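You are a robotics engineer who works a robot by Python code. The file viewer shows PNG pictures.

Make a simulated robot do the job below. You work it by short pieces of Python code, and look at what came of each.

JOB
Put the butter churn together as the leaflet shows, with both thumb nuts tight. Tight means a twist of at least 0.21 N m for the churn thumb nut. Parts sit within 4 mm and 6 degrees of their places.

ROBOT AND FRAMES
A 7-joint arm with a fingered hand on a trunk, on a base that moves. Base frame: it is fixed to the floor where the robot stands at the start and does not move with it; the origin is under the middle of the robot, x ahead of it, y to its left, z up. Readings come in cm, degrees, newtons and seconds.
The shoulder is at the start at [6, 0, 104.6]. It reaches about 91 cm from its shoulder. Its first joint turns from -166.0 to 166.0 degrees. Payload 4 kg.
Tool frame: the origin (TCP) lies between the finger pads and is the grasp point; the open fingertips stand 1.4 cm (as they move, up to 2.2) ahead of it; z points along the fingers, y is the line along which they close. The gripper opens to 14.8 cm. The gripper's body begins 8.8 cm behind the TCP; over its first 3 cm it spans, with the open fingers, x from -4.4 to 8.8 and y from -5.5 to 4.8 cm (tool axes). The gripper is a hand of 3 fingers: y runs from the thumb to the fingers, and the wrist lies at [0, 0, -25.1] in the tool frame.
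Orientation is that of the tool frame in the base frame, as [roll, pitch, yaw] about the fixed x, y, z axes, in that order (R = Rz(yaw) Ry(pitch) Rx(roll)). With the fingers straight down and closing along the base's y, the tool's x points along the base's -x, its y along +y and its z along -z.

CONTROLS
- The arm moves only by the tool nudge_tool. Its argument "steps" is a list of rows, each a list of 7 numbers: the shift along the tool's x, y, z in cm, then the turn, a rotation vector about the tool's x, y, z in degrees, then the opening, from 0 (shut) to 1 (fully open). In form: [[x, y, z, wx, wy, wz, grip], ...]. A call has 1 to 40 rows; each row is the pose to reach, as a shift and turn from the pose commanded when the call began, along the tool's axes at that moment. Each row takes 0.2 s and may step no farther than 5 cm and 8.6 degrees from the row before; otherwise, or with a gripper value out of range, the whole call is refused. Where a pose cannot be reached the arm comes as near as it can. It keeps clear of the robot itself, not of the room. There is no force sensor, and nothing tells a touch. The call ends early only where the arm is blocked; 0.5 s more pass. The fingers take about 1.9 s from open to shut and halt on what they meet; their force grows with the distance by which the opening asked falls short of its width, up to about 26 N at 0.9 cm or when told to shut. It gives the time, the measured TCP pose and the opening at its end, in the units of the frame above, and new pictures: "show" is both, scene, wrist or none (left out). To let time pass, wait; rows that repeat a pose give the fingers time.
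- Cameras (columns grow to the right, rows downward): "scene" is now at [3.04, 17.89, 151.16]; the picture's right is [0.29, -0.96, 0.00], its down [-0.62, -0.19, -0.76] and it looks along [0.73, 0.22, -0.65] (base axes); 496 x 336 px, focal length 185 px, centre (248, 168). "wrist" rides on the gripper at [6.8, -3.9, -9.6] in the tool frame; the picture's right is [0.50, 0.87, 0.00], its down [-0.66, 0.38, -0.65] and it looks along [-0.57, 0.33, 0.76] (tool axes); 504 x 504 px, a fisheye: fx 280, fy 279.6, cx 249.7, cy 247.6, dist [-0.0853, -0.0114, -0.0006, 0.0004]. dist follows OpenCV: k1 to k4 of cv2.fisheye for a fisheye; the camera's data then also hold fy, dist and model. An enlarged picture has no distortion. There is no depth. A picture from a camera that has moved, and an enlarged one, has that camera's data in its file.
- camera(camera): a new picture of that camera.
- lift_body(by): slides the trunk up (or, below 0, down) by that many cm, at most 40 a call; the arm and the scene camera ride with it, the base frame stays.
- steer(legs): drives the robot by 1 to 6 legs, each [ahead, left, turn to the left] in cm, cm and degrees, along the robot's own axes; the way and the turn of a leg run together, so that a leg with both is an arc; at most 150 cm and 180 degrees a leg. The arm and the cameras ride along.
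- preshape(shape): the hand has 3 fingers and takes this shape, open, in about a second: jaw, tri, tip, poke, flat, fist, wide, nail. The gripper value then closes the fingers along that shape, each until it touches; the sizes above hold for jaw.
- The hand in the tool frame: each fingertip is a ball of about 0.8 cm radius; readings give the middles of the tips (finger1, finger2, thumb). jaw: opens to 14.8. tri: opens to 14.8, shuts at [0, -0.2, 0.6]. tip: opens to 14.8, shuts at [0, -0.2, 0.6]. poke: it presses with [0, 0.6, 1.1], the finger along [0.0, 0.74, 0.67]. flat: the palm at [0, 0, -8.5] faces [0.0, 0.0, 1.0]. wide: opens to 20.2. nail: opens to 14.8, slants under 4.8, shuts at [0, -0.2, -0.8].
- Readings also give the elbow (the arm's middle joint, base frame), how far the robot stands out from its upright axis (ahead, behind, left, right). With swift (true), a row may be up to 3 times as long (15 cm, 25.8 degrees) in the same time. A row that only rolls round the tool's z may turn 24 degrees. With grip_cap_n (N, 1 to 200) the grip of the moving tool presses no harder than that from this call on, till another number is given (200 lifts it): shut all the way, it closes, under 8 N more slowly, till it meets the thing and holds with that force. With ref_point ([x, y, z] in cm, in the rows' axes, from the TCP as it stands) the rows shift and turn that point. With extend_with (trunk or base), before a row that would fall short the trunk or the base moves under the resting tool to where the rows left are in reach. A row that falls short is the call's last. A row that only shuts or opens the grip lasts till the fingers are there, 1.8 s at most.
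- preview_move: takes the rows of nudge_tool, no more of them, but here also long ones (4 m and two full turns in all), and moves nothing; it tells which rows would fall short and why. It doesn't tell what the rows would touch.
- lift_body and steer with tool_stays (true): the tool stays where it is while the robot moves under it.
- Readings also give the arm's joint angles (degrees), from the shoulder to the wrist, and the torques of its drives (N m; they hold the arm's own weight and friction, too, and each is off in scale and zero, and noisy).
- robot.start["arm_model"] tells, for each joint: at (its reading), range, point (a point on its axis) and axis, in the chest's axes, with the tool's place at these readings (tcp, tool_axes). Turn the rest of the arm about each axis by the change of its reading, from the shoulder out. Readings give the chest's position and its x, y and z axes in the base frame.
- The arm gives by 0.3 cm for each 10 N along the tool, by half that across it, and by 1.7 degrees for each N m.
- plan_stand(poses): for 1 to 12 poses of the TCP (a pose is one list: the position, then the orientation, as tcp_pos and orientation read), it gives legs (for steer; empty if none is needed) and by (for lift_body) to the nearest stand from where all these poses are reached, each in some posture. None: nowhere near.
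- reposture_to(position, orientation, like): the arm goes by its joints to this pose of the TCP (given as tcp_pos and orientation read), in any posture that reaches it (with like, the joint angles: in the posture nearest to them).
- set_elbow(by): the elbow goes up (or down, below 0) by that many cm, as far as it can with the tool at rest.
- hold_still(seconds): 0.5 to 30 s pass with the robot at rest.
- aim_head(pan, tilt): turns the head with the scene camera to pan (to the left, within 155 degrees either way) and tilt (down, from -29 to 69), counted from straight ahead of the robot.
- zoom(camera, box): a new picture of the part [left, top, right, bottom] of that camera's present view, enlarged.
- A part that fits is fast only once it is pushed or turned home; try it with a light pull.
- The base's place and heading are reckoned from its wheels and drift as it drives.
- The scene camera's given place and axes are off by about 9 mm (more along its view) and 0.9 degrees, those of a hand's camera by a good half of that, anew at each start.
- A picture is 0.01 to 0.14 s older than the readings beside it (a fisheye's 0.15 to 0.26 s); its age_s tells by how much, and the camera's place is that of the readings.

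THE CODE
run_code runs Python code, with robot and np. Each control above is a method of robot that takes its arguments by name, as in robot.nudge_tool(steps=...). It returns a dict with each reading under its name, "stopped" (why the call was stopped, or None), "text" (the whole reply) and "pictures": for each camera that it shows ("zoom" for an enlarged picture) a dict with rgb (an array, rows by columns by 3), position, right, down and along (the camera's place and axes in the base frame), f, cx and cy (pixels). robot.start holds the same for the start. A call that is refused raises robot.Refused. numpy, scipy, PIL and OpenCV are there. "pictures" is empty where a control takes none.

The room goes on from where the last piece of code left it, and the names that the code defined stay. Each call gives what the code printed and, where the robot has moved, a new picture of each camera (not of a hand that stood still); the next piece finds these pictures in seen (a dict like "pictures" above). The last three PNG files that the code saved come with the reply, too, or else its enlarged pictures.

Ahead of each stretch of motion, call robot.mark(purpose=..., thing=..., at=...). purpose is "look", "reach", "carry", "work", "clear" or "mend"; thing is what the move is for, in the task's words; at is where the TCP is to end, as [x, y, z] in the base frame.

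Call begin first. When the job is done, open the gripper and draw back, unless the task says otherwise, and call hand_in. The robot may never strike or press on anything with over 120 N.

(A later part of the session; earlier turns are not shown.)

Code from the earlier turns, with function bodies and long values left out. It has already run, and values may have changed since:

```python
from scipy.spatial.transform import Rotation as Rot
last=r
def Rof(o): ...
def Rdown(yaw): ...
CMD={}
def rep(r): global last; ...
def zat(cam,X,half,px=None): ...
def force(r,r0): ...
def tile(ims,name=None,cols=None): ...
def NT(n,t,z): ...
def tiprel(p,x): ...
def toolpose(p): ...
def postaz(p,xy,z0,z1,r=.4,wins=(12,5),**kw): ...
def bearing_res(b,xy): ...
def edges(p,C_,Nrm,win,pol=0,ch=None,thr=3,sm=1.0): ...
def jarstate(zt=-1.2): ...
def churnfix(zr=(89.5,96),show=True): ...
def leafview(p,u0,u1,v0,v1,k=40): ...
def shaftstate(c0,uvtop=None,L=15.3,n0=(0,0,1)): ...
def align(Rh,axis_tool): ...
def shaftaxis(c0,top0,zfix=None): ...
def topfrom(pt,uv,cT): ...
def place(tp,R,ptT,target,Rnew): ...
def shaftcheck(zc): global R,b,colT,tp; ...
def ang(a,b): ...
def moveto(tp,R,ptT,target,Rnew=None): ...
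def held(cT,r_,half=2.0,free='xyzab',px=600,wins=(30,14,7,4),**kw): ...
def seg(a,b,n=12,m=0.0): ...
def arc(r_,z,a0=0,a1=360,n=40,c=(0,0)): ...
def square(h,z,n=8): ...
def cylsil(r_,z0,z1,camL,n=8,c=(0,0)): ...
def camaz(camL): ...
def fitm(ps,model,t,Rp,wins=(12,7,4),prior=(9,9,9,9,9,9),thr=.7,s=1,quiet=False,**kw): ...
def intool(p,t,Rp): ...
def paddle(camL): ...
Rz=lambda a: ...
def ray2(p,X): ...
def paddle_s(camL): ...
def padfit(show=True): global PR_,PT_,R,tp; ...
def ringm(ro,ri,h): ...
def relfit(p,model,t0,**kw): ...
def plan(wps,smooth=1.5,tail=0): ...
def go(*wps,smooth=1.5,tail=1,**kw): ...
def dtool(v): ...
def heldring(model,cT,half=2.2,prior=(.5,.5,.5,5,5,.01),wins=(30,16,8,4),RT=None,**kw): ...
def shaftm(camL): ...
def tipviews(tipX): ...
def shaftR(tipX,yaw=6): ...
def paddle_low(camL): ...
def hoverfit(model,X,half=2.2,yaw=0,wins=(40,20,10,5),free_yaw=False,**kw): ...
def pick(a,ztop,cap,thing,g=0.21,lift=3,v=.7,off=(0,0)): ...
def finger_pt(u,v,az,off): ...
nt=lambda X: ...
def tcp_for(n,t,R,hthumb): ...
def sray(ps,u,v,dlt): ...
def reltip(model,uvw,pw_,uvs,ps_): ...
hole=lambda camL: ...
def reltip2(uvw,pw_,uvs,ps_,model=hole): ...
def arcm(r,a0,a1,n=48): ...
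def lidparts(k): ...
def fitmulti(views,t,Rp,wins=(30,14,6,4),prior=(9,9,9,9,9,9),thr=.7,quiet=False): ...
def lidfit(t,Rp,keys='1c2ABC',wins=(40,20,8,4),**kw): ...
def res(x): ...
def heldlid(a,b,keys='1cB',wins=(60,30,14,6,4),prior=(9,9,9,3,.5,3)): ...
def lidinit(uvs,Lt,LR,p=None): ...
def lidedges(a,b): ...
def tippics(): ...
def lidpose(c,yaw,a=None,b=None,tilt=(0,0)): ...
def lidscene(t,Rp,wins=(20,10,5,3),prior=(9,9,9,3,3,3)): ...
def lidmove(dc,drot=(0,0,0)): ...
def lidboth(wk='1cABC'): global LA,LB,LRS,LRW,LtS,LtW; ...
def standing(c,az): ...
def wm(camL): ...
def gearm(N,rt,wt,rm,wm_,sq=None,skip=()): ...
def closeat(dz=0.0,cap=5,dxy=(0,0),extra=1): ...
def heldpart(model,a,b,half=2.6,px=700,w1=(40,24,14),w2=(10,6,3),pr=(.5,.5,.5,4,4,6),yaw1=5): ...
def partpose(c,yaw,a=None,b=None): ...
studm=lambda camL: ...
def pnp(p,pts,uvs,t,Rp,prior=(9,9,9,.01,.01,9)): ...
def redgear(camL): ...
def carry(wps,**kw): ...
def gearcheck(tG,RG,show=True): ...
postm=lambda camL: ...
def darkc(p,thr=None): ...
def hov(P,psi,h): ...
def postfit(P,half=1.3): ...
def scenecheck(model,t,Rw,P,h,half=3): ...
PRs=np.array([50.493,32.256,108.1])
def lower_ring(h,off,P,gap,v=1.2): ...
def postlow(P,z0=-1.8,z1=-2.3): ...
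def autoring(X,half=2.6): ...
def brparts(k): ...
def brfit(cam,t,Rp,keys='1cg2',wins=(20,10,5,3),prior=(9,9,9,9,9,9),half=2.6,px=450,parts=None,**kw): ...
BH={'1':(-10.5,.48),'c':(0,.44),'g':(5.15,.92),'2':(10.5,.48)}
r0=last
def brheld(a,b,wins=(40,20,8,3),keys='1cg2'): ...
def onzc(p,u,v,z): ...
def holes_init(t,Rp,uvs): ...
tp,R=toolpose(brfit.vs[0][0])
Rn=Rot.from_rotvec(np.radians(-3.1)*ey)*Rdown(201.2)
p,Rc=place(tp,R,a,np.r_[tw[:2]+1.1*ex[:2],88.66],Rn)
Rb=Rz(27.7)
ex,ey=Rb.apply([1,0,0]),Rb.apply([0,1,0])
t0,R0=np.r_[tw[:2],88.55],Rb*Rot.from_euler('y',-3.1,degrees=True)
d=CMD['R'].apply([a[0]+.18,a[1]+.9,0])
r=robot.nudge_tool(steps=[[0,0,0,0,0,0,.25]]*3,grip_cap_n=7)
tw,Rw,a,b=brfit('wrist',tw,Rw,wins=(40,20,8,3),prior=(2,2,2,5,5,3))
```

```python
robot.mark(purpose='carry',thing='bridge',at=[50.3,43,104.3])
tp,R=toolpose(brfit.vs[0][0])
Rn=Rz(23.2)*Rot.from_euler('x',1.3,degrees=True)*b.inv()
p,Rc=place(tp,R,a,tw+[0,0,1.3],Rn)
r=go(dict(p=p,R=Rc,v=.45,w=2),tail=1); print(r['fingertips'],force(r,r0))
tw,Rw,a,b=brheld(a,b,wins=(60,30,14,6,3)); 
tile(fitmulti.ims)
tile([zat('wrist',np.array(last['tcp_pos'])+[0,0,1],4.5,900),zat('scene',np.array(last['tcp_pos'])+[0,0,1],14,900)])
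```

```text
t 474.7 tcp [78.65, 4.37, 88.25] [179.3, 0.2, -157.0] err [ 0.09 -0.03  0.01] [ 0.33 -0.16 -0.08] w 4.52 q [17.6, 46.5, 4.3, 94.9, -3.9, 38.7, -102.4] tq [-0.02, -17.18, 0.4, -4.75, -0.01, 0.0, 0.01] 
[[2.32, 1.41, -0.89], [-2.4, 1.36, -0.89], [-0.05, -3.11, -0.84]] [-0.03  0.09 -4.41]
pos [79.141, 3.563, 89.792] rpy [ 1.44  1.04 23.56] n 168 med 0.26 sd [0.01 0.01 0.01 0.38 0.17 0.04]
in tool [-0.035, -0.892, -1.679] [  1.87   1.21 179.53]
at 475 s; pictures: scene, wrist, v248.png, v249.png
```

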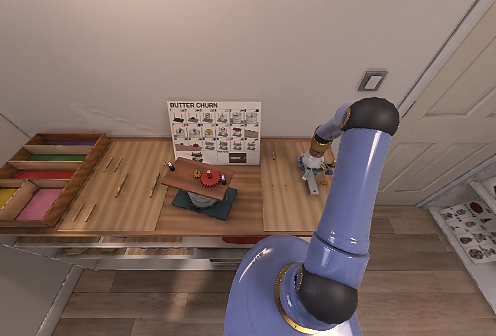

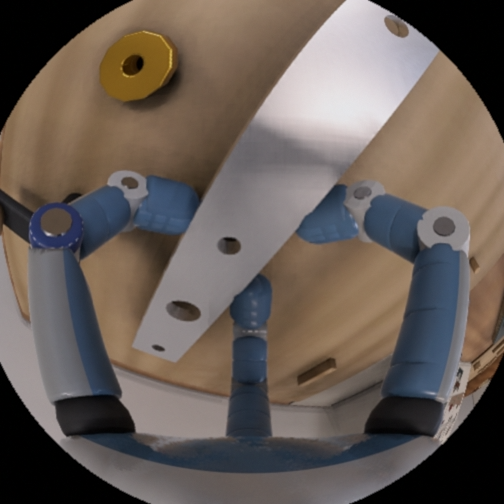

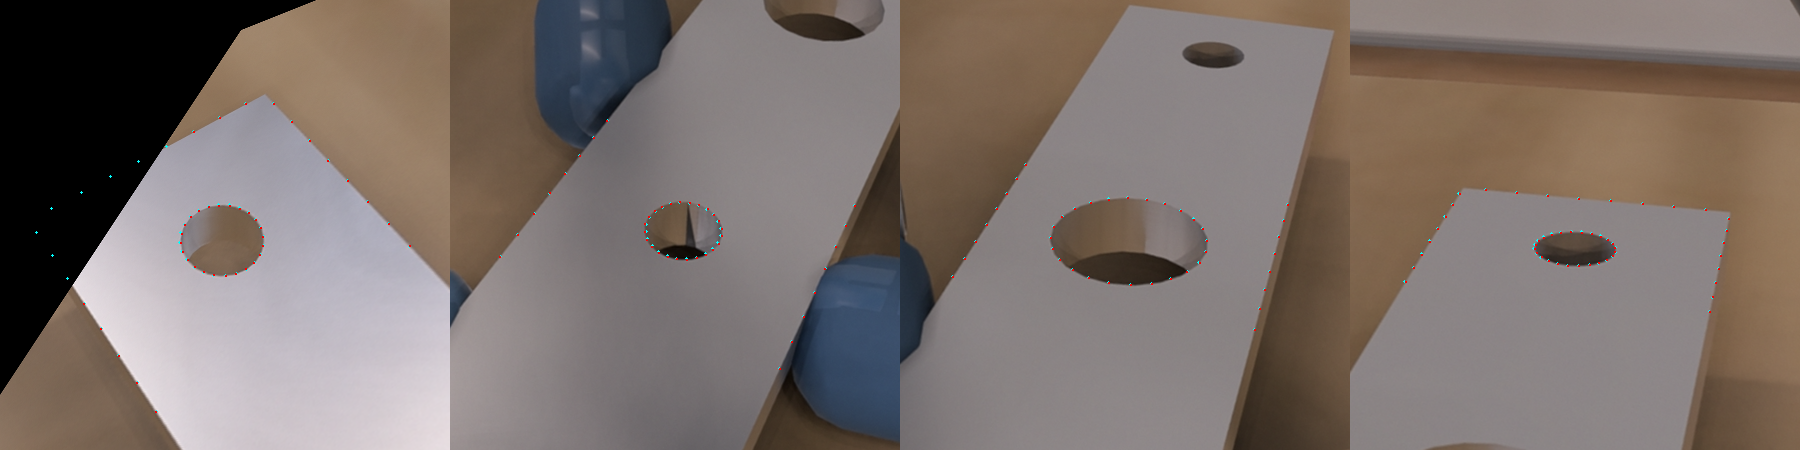

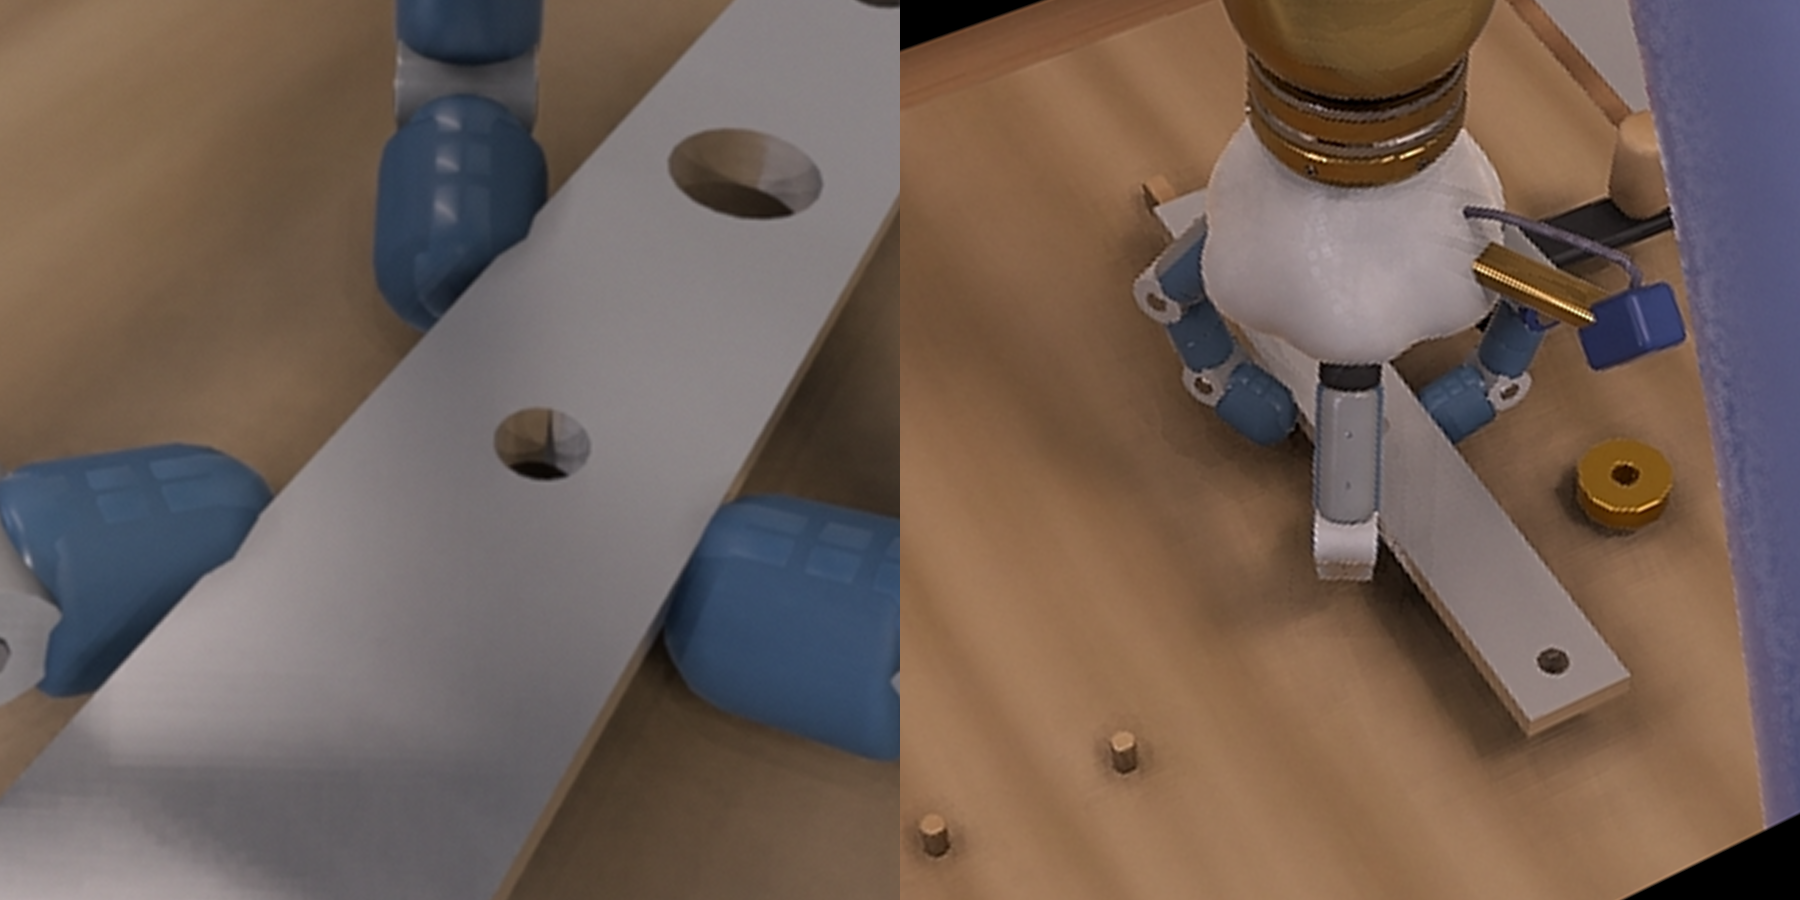

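```python
a0,b0=a,b
r=go(dict(d=[-.8,0,2.0],v=.4),dict(d=[-1.2,0,2.2],v=.7),tail=1); print(r['fingertips'])
tw,Rw,a,b=brheld(a,b,wins=(40,20,8,3)); print(a-a0,(b*b0.inv()).as_rotvec(degrees=True))
```

```text
t 477.3 tcp [76.63, 4.39, 92.42] [179.3, 0.2, -157.0] err [ 0.07 -0.01 -0.02] [ 0.33 -0.16 -0.08] w 4.52 q [17.8, 39.2, 5.0, 100.0, -3.7, 41.0, -101.9] tq [0.56, -16.2, 0.38, -4.78, -0.01, -0.07, -0.04] 
[[2.32, 1.41, -0.89], [-2.4, 1.36, -0.89], [-0.05, -3.11, -0.84]]
pos [77.255, 3.688, 94.103] rpy [ 1.22  0.72 23.22] n 169 med 0.25 sd [0.01 0.01 0.01 0.39 0.17 0.04]
in tool [-0.037, -0.894, -1.677] [  1.5    0.85 179.86]
[-0. -0.  0.] [ 0.24 -0.23  0.32]
at 477 s; pictures: scene, wrist, 1557_zoom.png, 1558_zoom.png, 1559_zoom.png
```

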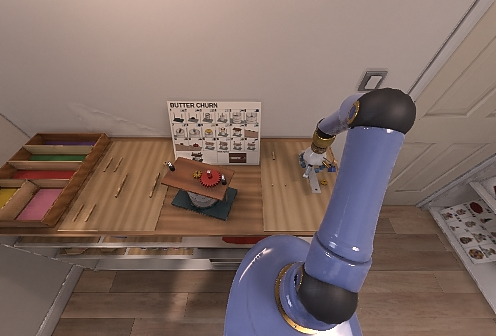

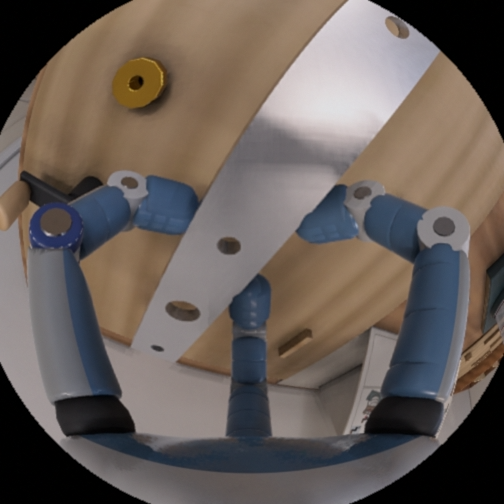

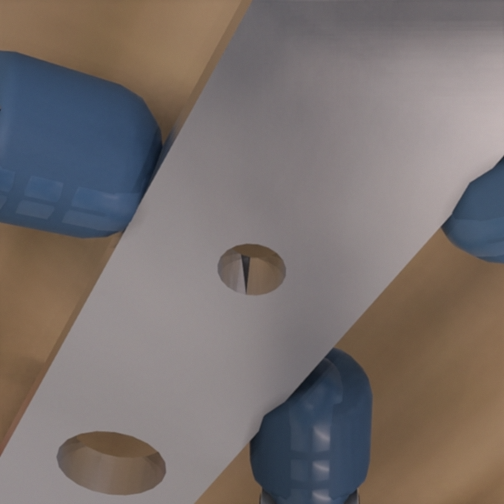

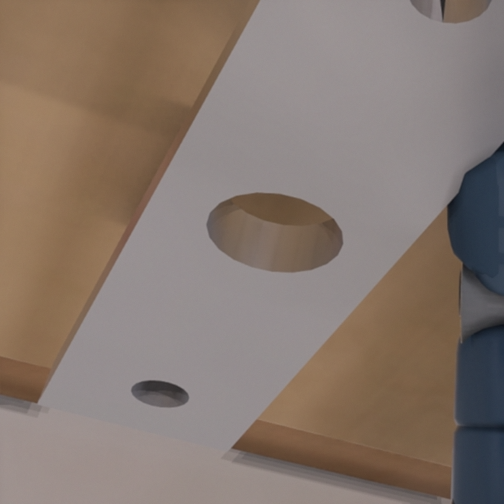

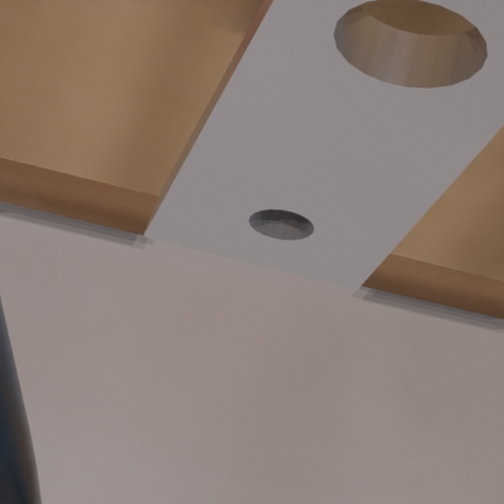

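```python
BT=np.array([49.37,42.67,0]); byaw=-83.86
def brpose(c,yaw):
    Rn=Rz(yaw)*b.inv(); return np.array(c)-Rn.apply(a),Rn
def wp(c,yaw,**k):
    p,R=brpose(c,yaw); return dict(p=p,R=R,**k)
wps=[wp(NT(71,-22,101),16,v=2.6,w=5),wp(NT(68,-14,109),-8,v=3,w=5),wp(NT(65,-2,112),-38,v=3,w=5),wp(NT(62.3,15,112),-74,v=3,w=5),wp(BT+[0,0,111.6],byaw,v=2.2,w=4),wp(BT+[0,0,109.9],byaw,v=.8)]
print(len(plan(wps,tail=1)))
r=carry(wps); print(r['fingertips'])
a0,b0=a,b
tw,Rw,a,b=brheld(a,b,wins=(40,20,8,3)); print(a-a0,(b*b0.inv()).as_rotvec(degrees=True)); tile(fitmulti.ims)
tile([zat('scene',BT+[0,0,108],13,1200)])
```

```text
29
t 483.3 tcp [50.36, 42.73, 108.13] [-179.5, 0.7, 96.3] err [ 0.12 -0.04 -0.08] [ 0.26 -0.01  0.29] w 4.52 q [-40.6, 29.3, 3.0, 85.3, -1.4, 66.4, 59.9] tq [0.1, -15.61, 0.29, -5.97, 0.07, -0.05, -0.01] 
[[2.32, 1.41, -0.89], [-2.4, 1.36, -0.89], [-0.05, -3.11, -0.84]]
pos [49.56, 42.589, 109.704] rpy [ -0.35   0.07 -83.6 ] n 169 med 0.27 sd [0.01 0.01 0.01 0.08 0.4  0.04]
in tool [-0.037, -0.891, -1.66] [  1.18   0.57 179.81]
[-0.    0.    0.02] [ 0.18 -0.21 -0.06]
at 483 s; pictures: scene, wrist, v250.png, v251.png
```

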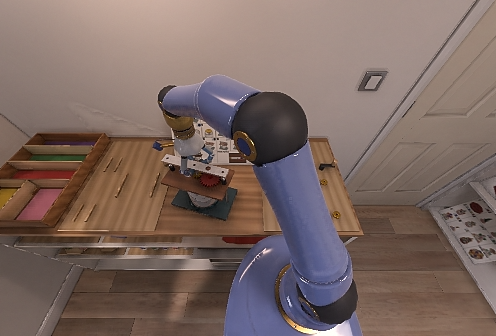

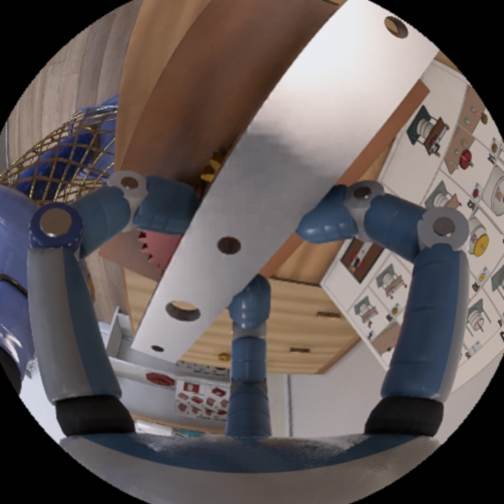

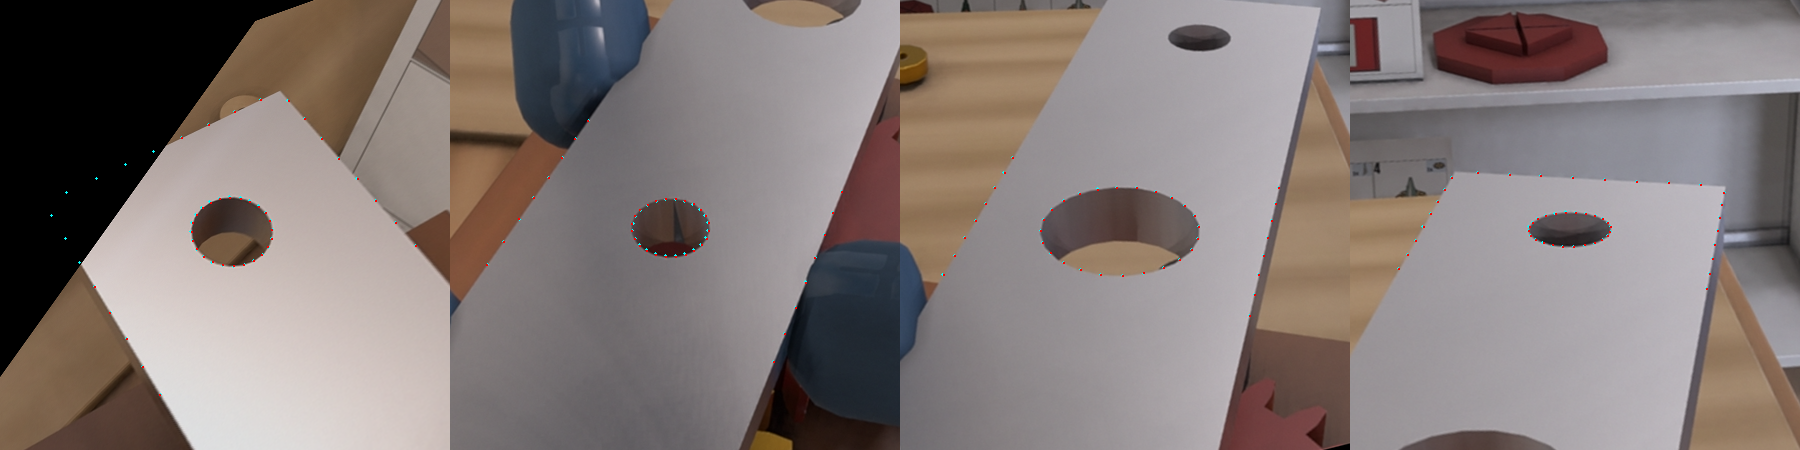

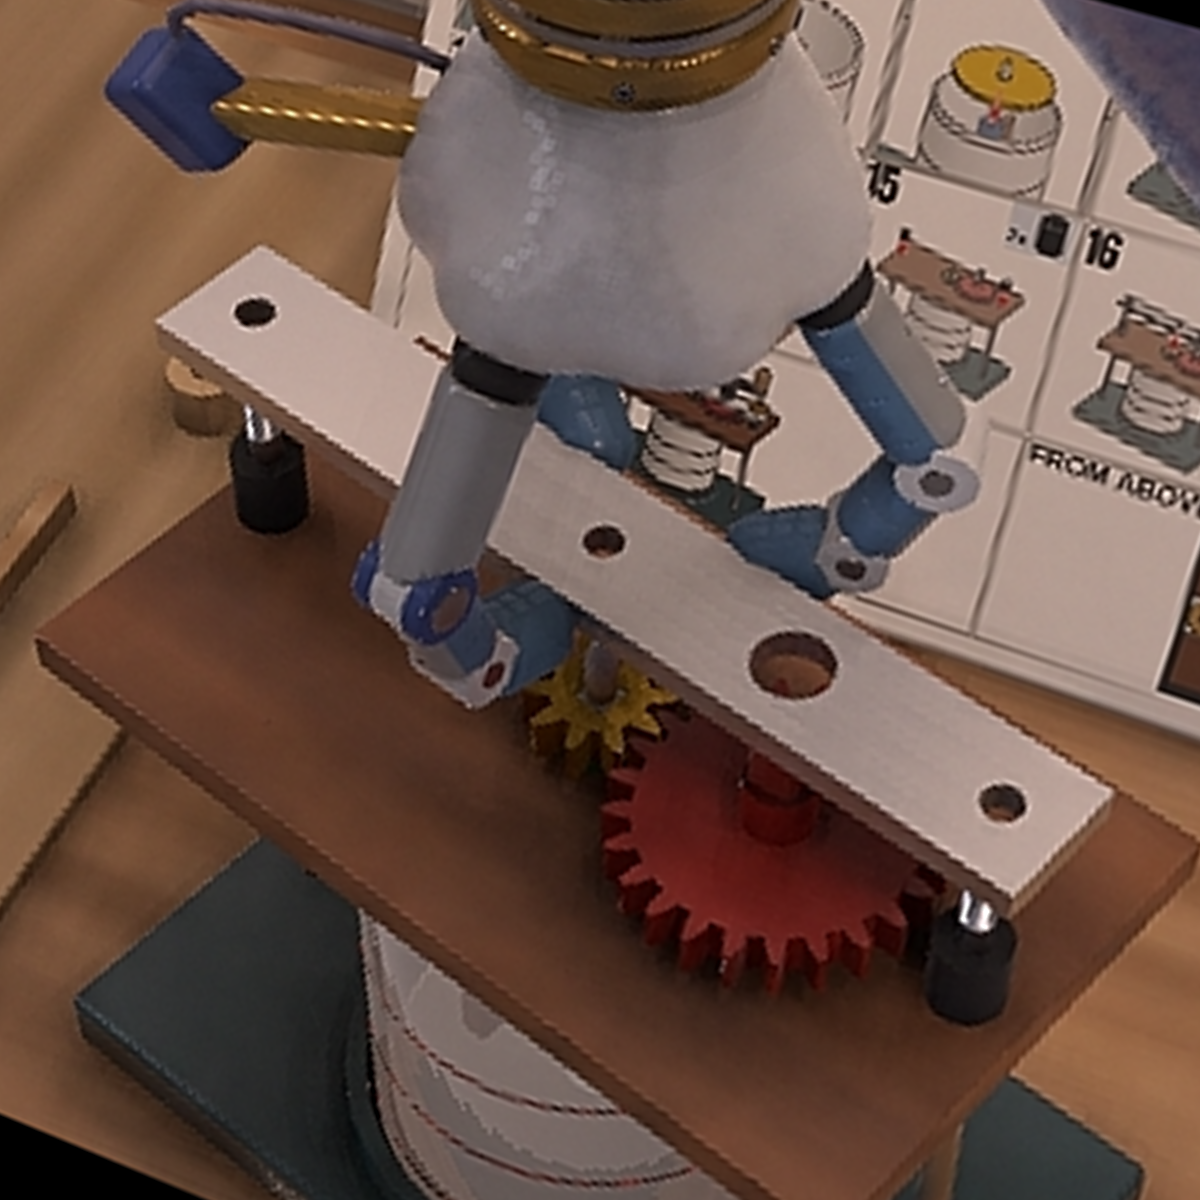

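```python
PLs=np.array([48.248,53.131,108.1])
def brscene(tw,Rw,zs=1,keys='1cg2'):
    ts,Rs=brfit('scene',tw+[0,.12,0],Rw,wins=(24,12,6,3),prior=(1,1,zs,.15,.5,1),keys=keys,half=2.4)
    for k,P in (('1',PLs),('2',PRs)):
        h=ts+Rs.apply([BH[k][0],0,-.78]); print(k,'hole bottom - post top',(h-P).round(3).tolist())
    return ts,Rs
ts,Rs=brscene(tw,Rw); tile(fitmulti.ims)
ts2,Rs2=brscene(tw,Rw,zs=.001)
print('wrist',[(tw+Rw.apply([BH[k][0],0,-.78])-P).round(3).tolist() for k,P in (('1',PLs),('2',PRs))])
```

```text
pos [49.49, 42.648, 109.766] rpy [ -0.34   0.09 -83.7 ] n 175 med 0.48 sd [0.04 0.04 0.07 0.13 0.23 0.09]
1 hole bottom - post top [0.084, -0.046, 0.902]
2 hole bottom - post top [0.144, -0.044, 0.87]
pos [49.527, 42.684, 109.704] rpy [ -0.3    0.18 -83.64] n 174 med 0.48 sd [0.   0.01 0.   0.06 0.23 0.05]
1 hole bottom - post top [0.111, -0.009, 0.857]
2 hole bottom - post top [0.193, -0.005, 0.792]
wrist [[0.136, -0.107, 0.838], [0.233, -0.101, 0.811]]
at 483 s; pictures: v252.png
```

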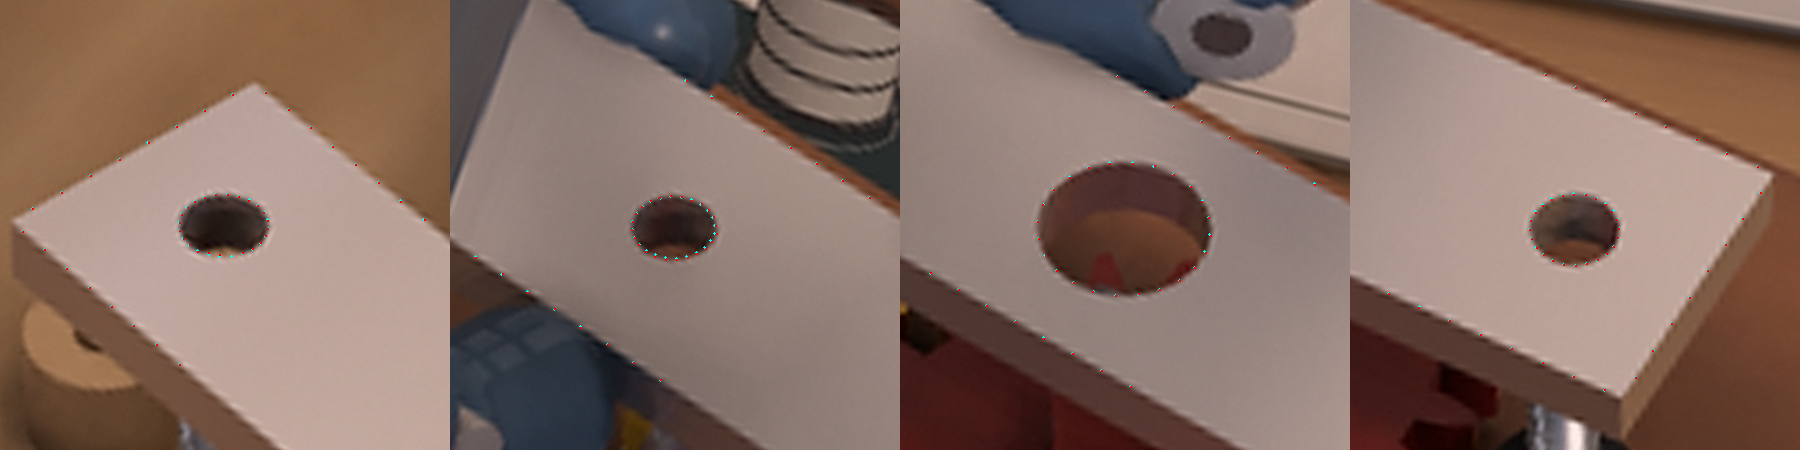

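```python
tp,R=toolpose(brfit.vs[0][0]) if False else (np.array(last['tcp_pos']),Rof(last['orientation']))
def brmove(dxyz,dyaw,**k):
    Rc=Rz(dyaw)*CMD['R']; p=CMD['p']+CMD['R'].apply(a)-Rc.apply(a)+np.array(dxyz); return dict(p=p,R=Rc,**k)
r=go(brmove([-.125,.04,-.62],-.19,v=.35),tail=1)
tw,Rw,a,b=brheld(a,b,wins=(20,8,3))
ts,Rs=brscene(tw,Rw); tile(fitmulti.ims)
tile([zat('scene',PLs+[0,0,-.8],3,700),zat('scene',PRs+[0,0,-.8],3,700)])
```

```text
t 484.4 tcp [50.18, 42.7, 107.61] [-179.6, 0.8, 95.8] err [ 0.06 -0.11  0.02] [ 0.17 -0.12 -0.02] w 4.52 q [-40.8, 29.4, 2.9, 85.9, -1.4, 65.6, 60.5] tq [0.33, -15.12, 0.18, -6.4, 0.09, 0.04, -0.02] 
pos [49.393, 42.68, 109.273] rpy [ -0.31   0.01 -84.11] n 169 med 0.26 sd [0.01 0.01 0.01 0.08 0.4  0.04]
in tool [-0.037, -0.891, -1.659] [  1.16   0.53 179.82]
pos [49.323, 42.641, 109.307] rpy [ -0.39   0.03 -84.18] n 174 med 0.43 sd [0.04 0.04 0.07 0.13 0.23 0.09]
1 hole bottom - post top [0.004, -0.044, 0.432]
2 hole bottom - post top [-0.11, -0.061, 0.421]
at 484 s; pictures: scene, wrist, v253.png, v254.png
```

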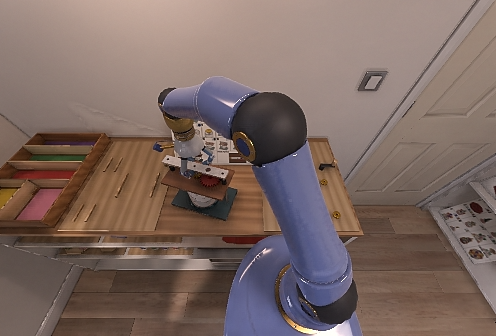

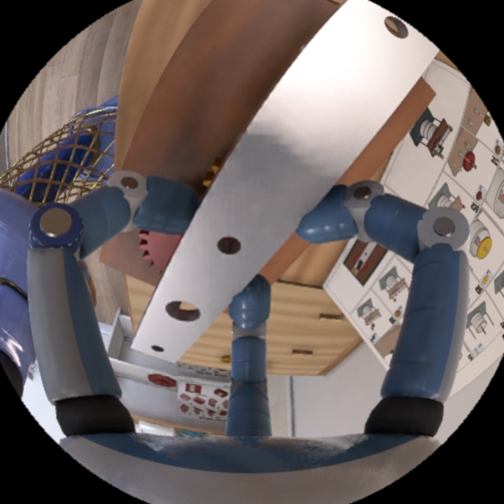

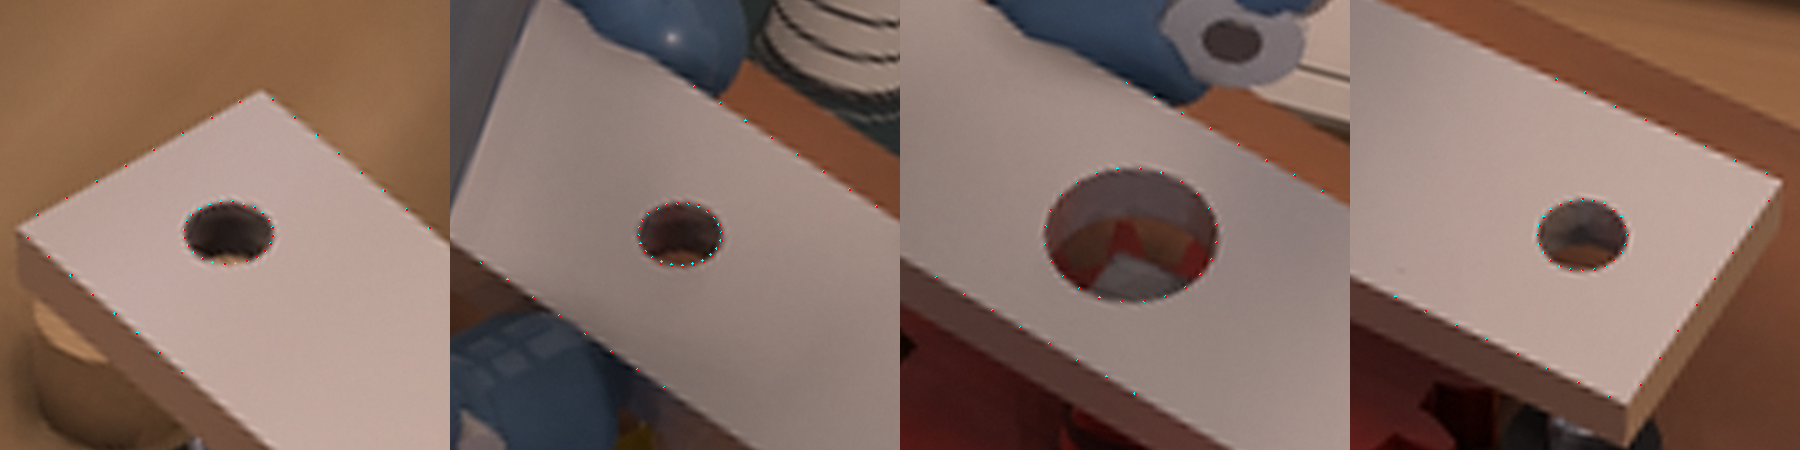

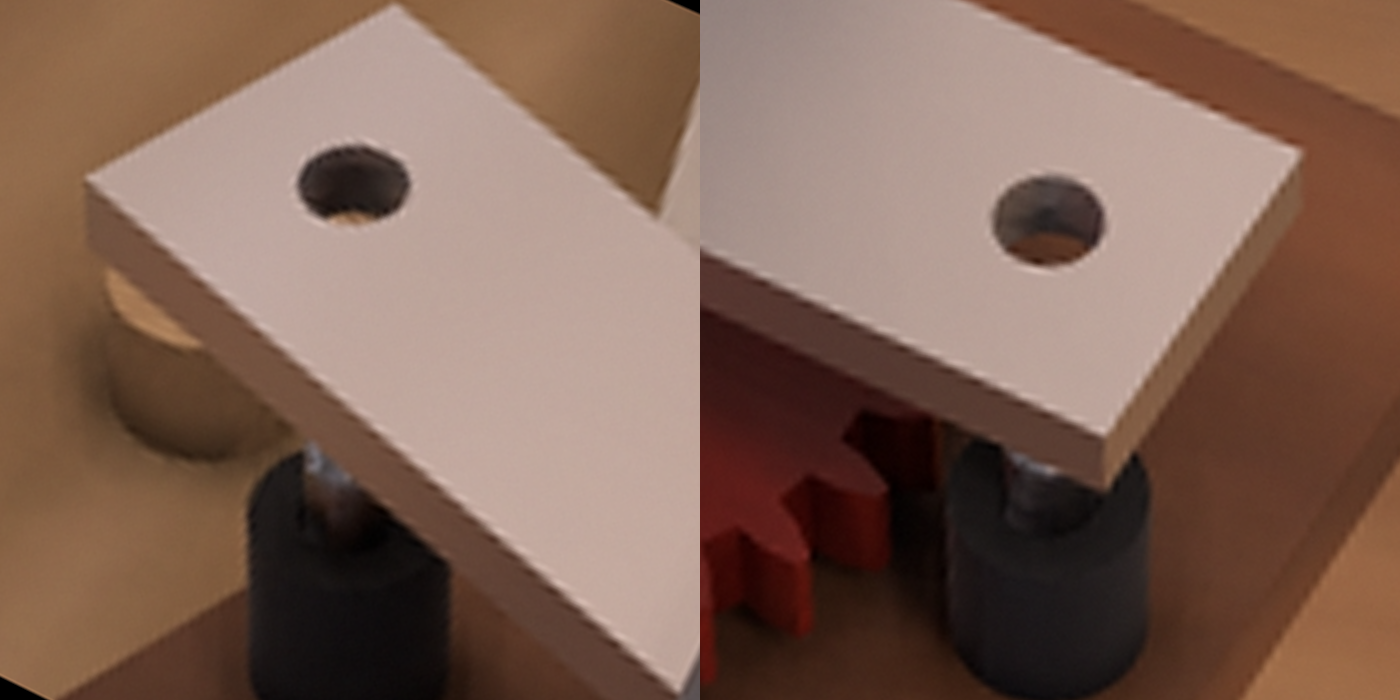

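```python
r1=last
r=go(brmove([.05,.05,-.2],.2,v=.2),dict(d=[0,0,-.75],v=.2),tail=1); print(force(r,r1))
a0,b0=a,b
tw,Rw,a,b=brheld(a,b,wins=(30,14,6,3)); print(a-a0,(b*b0.inv()).as_rotvec(degrees=True)); ims=fitmulti.ims
ts,Rs=brscene(tw,Rw); tile(ims+fitmulti.ims,cols=4)
```

```text
t 486.1 tcp [50.24, 42.95, 106.69] [-179.5, 0.7, 96.1] err [0.07 0.09 0.05] [ 0.26 -0.01  0.08] w 4.52 q [-40.9, 30.2, 3.0, 86.3, -1.5, 64.4, 60.2] tq [-0.46, -15.03, 0.51, -6.19, 0.18, -0.25, 0.05] 
[ 0.16 -1.18  1.13]
pos [49.385, 42.794, 108.353] rpy [ -0.17   0.17 -83.55] n 170 med 0.27 sd [0.01 0.01 0.01 0.08 0.41 0.04]
in tool [-0.064, -0.89, -1.665] [  1.35   0.51 179.77]
[-0.03  0.   -0.01] [ 0.01  0.12 -0.05]
pos [49.323, 42.774, 108.428] rpy [ -0.37   0.21 -83.62] n 176 med 0.45 sd [0.04 0.04 0.07 0.13 0.23 0.09]
1 hole bottom - post top [-0.098, 0.08, -0.413]
2 hole bottom - post top [-0.008, 0.085, -0.49]
at 486 s; pictures: scene, wrist, v255.png
```

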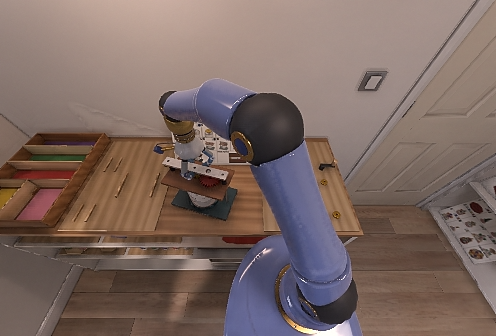

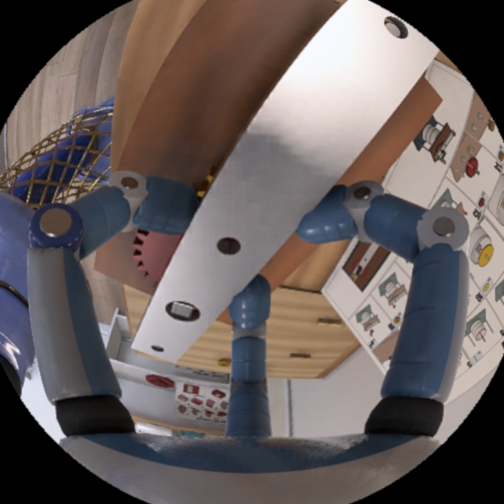

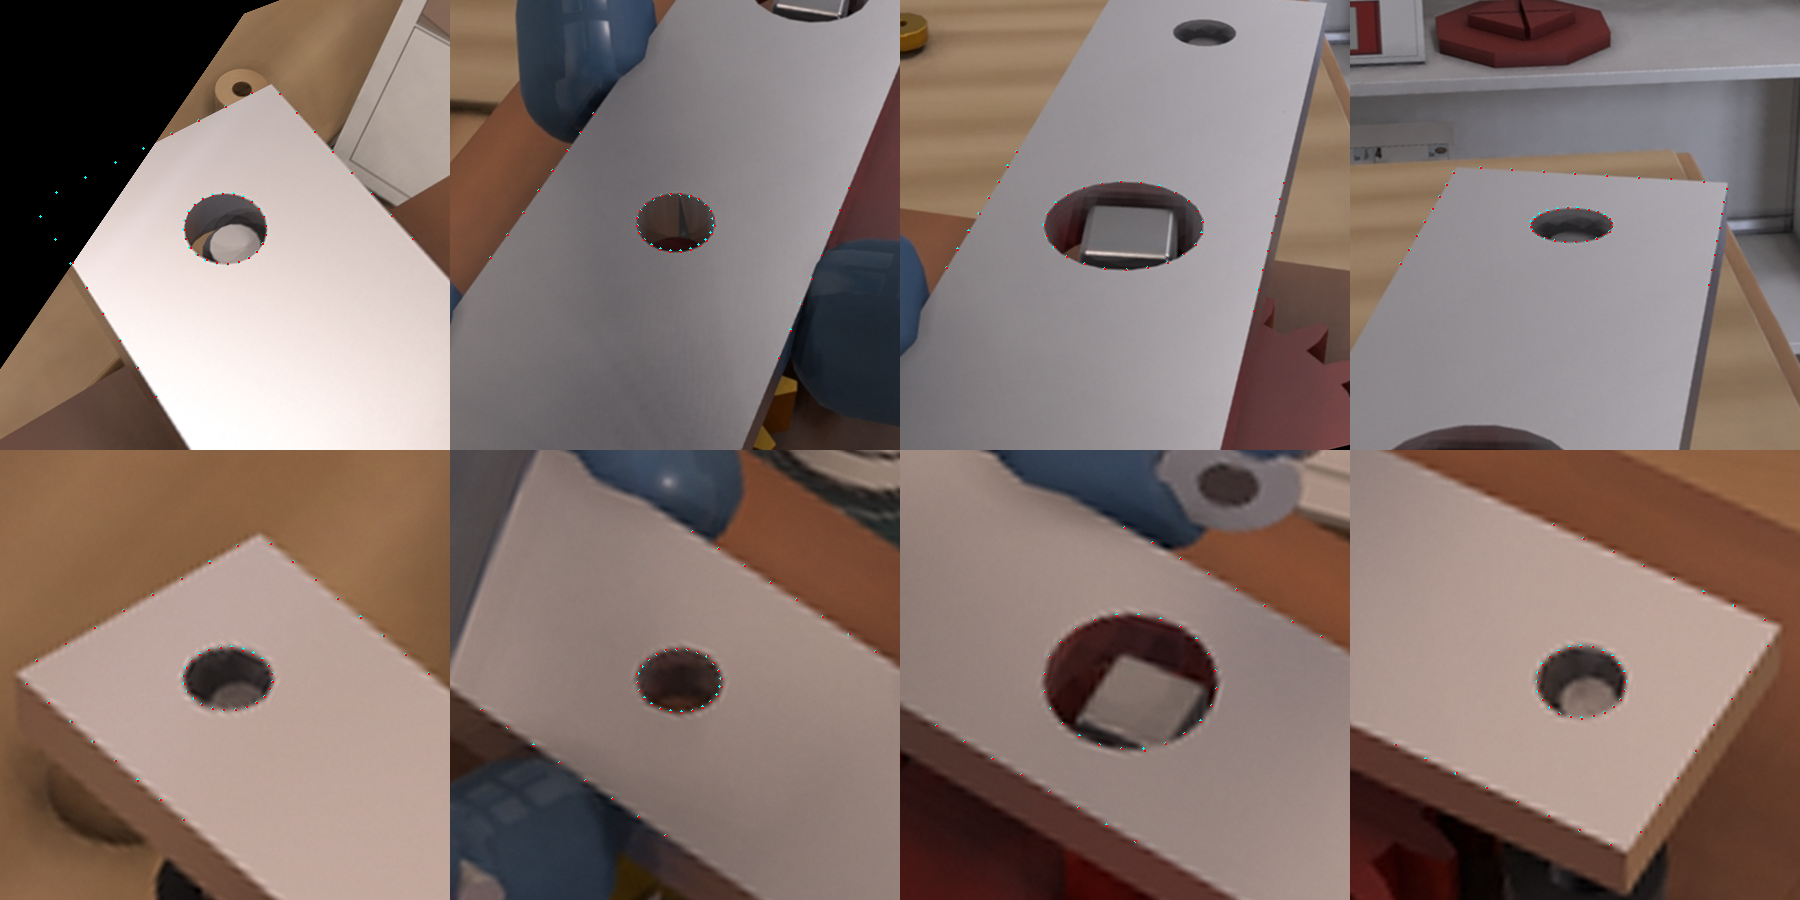

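```python
r=go(brmove([.04,-.11,-.3],0,v=.3),dict(d=[0,0,-1.0],v=.4),tail=1); print(force(r,r1))
a0,b0=a,b
tw,Rw,a,b=brheld(a,b,wins=(30,14,6,3)); print(a-a0,(b*b0.inv()).as_rotvec(degrees=True)); ims=fitmulti.ims
ts,Rs=brscene(tw,Rw); tile(ims+fitmulti.ims,cols=4)
```

```text
t 487.8 tcp [50.22, 42.71, 105.4] [-179.4, 0.8, 96.2] err [ 0.01 -0.04  0.06] [0.15 0.08 0.17] w 4.53 q [-40.7, 30.7, 3.0, 87.9, -1.6, 62.4, 60.1] tq [-0.23, -15.27, 0.18, -6.29, 0.0, 0.11, 0.02] 
[ 0.03  0.32 -0.18]
pos [49.456, 42.505, 107.165] rpy [ -1.4   -0.12 -83.6 ] n 154 med 0.24 sd [0.01 0.01 0.01 0.08 0.39 0.04]
in tool [-0.014, -0.857, -1.701] [  1.02  -1.37 179.77]
[ 0.05  0.03 -0.04] [ 1.2  -0.21 -0.01]
pos [49.409, 42.59, 107.136] rpy [ -1.51  -0.08 -83.64] n 161 med 0.41 sd [0.04 0.04 0.07 0.13 0.23 0.08]
1 hole bottom - post top [-0.023, -0.109, -1.759]
2 hole bottom - post top [0.059, -0.105, -1.728]
at 488 s; pictures: scene, wrist, v256.png
```

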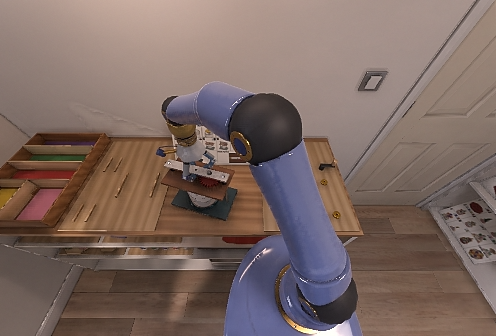

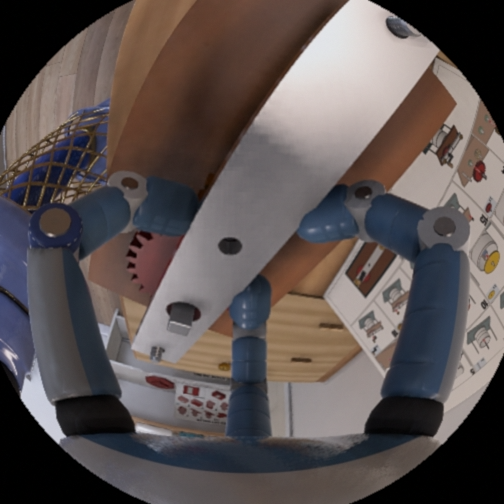

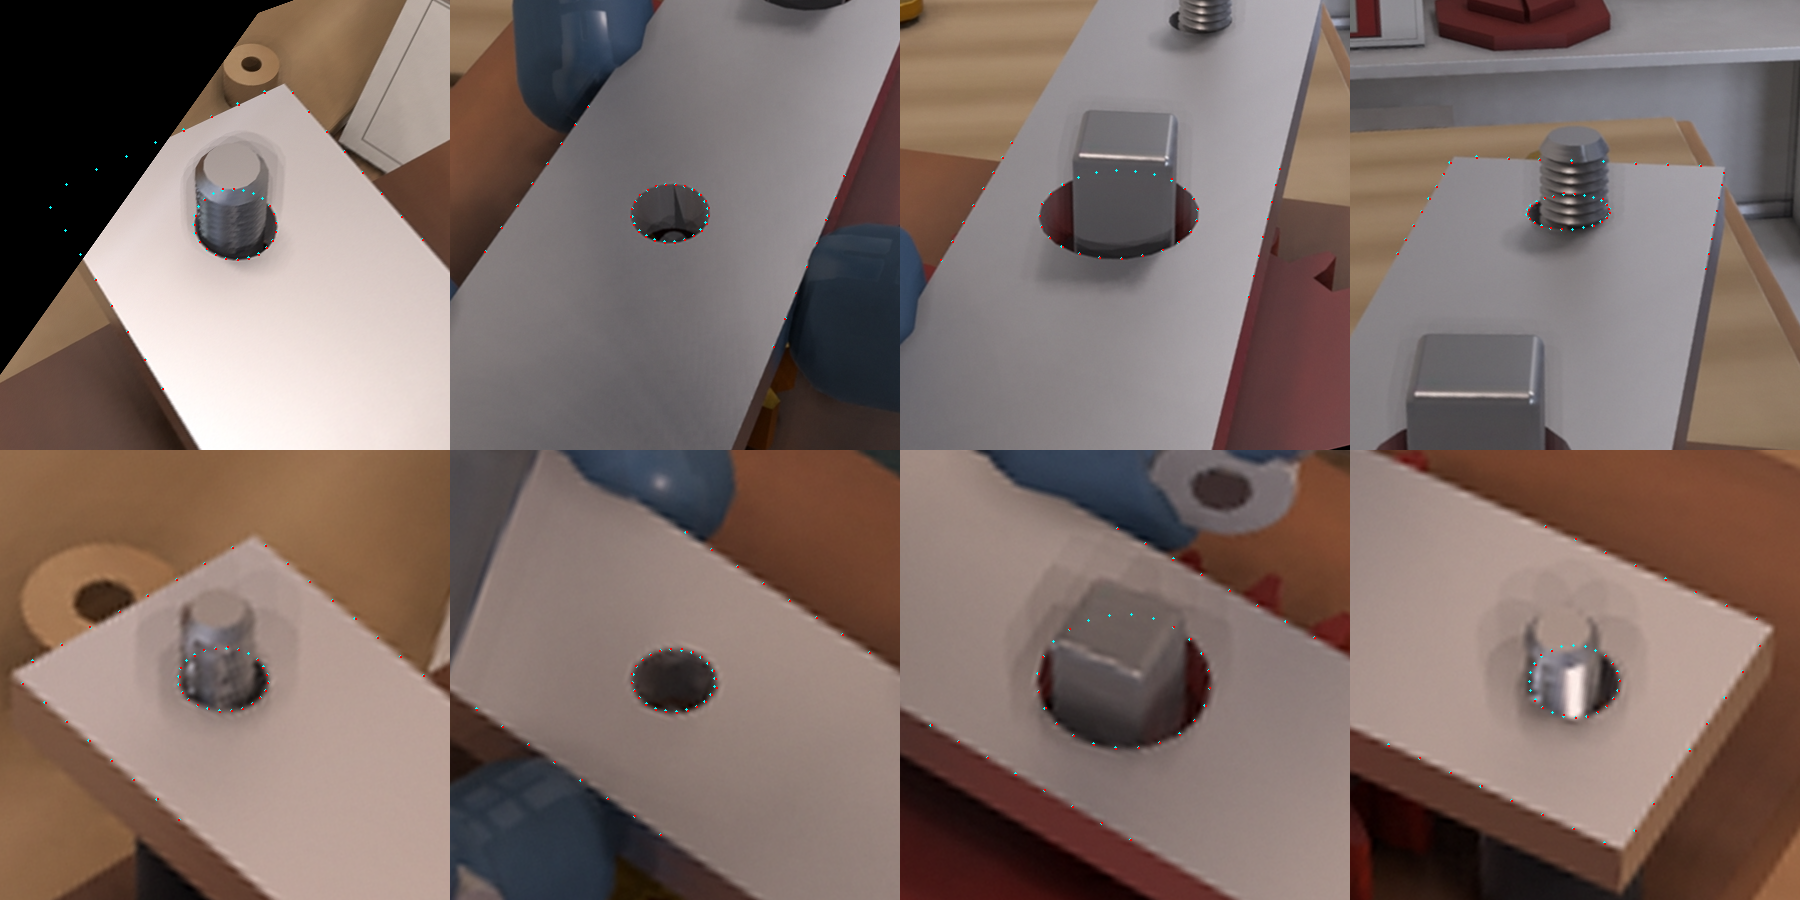

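```python
r=go(brmove([-.05,.05,-.12],-.08,v=.15),dict(d=[0,0,-.55],v=.2),tail=1); print(force(r,r1))
a0,b0=a,b
tw,Rw,a,b=brheld(a,b,wins=(30,14,6,3)); print(a-a0,(b*b0.inv()).as_rotvec(degrees=True)); ims=fitmulti.ims
ts,Rs=brscene(tw,Rw); tile(ims+fitmulti.ims,cols=4)
```

```text
t 489.8 tcp [50.11, 42.73, 104.65] [-179.4, 0.6, 96.2] err [-0.05 -0.07 -0.02] [0.35 0.1  0.25] w 4.53 q [-40.9, 31.3, 3.0, 88.5, -1.6, 61.2, 60.3] tq [0.06, -15.71, 0.13, -6.12, 0.04, 0.04, -0.02] 
[-0.02  0.18 -0.24]
pos [49.406, 42.558, 106.427] rpy [ -0.34  -1.26 -83.77] n 155 med 0.24 sd [0.01 0.01 0.01 0.08 0.4  0.04]
in tool [-0.03, -0.844, -1.727] [   0.82   -0.32 -179.96]
[-0.02  0.01 -0.03] [-1.08 -1.17  0.26]
pos [49.338, 42.71, 106.308] rpy [ -0.2   -1.3  -83.85] n 164 med 0.47 sd [0.04 0.04 0.07 0.13 0.25 0.09]
1 hole bottom - post top [-0.035, -0.002, -2.811]
2 hole bottom - post top [-0.03, -0.0, -2.333]
at 490 s; pictures: scene, wrist, v257.png
```

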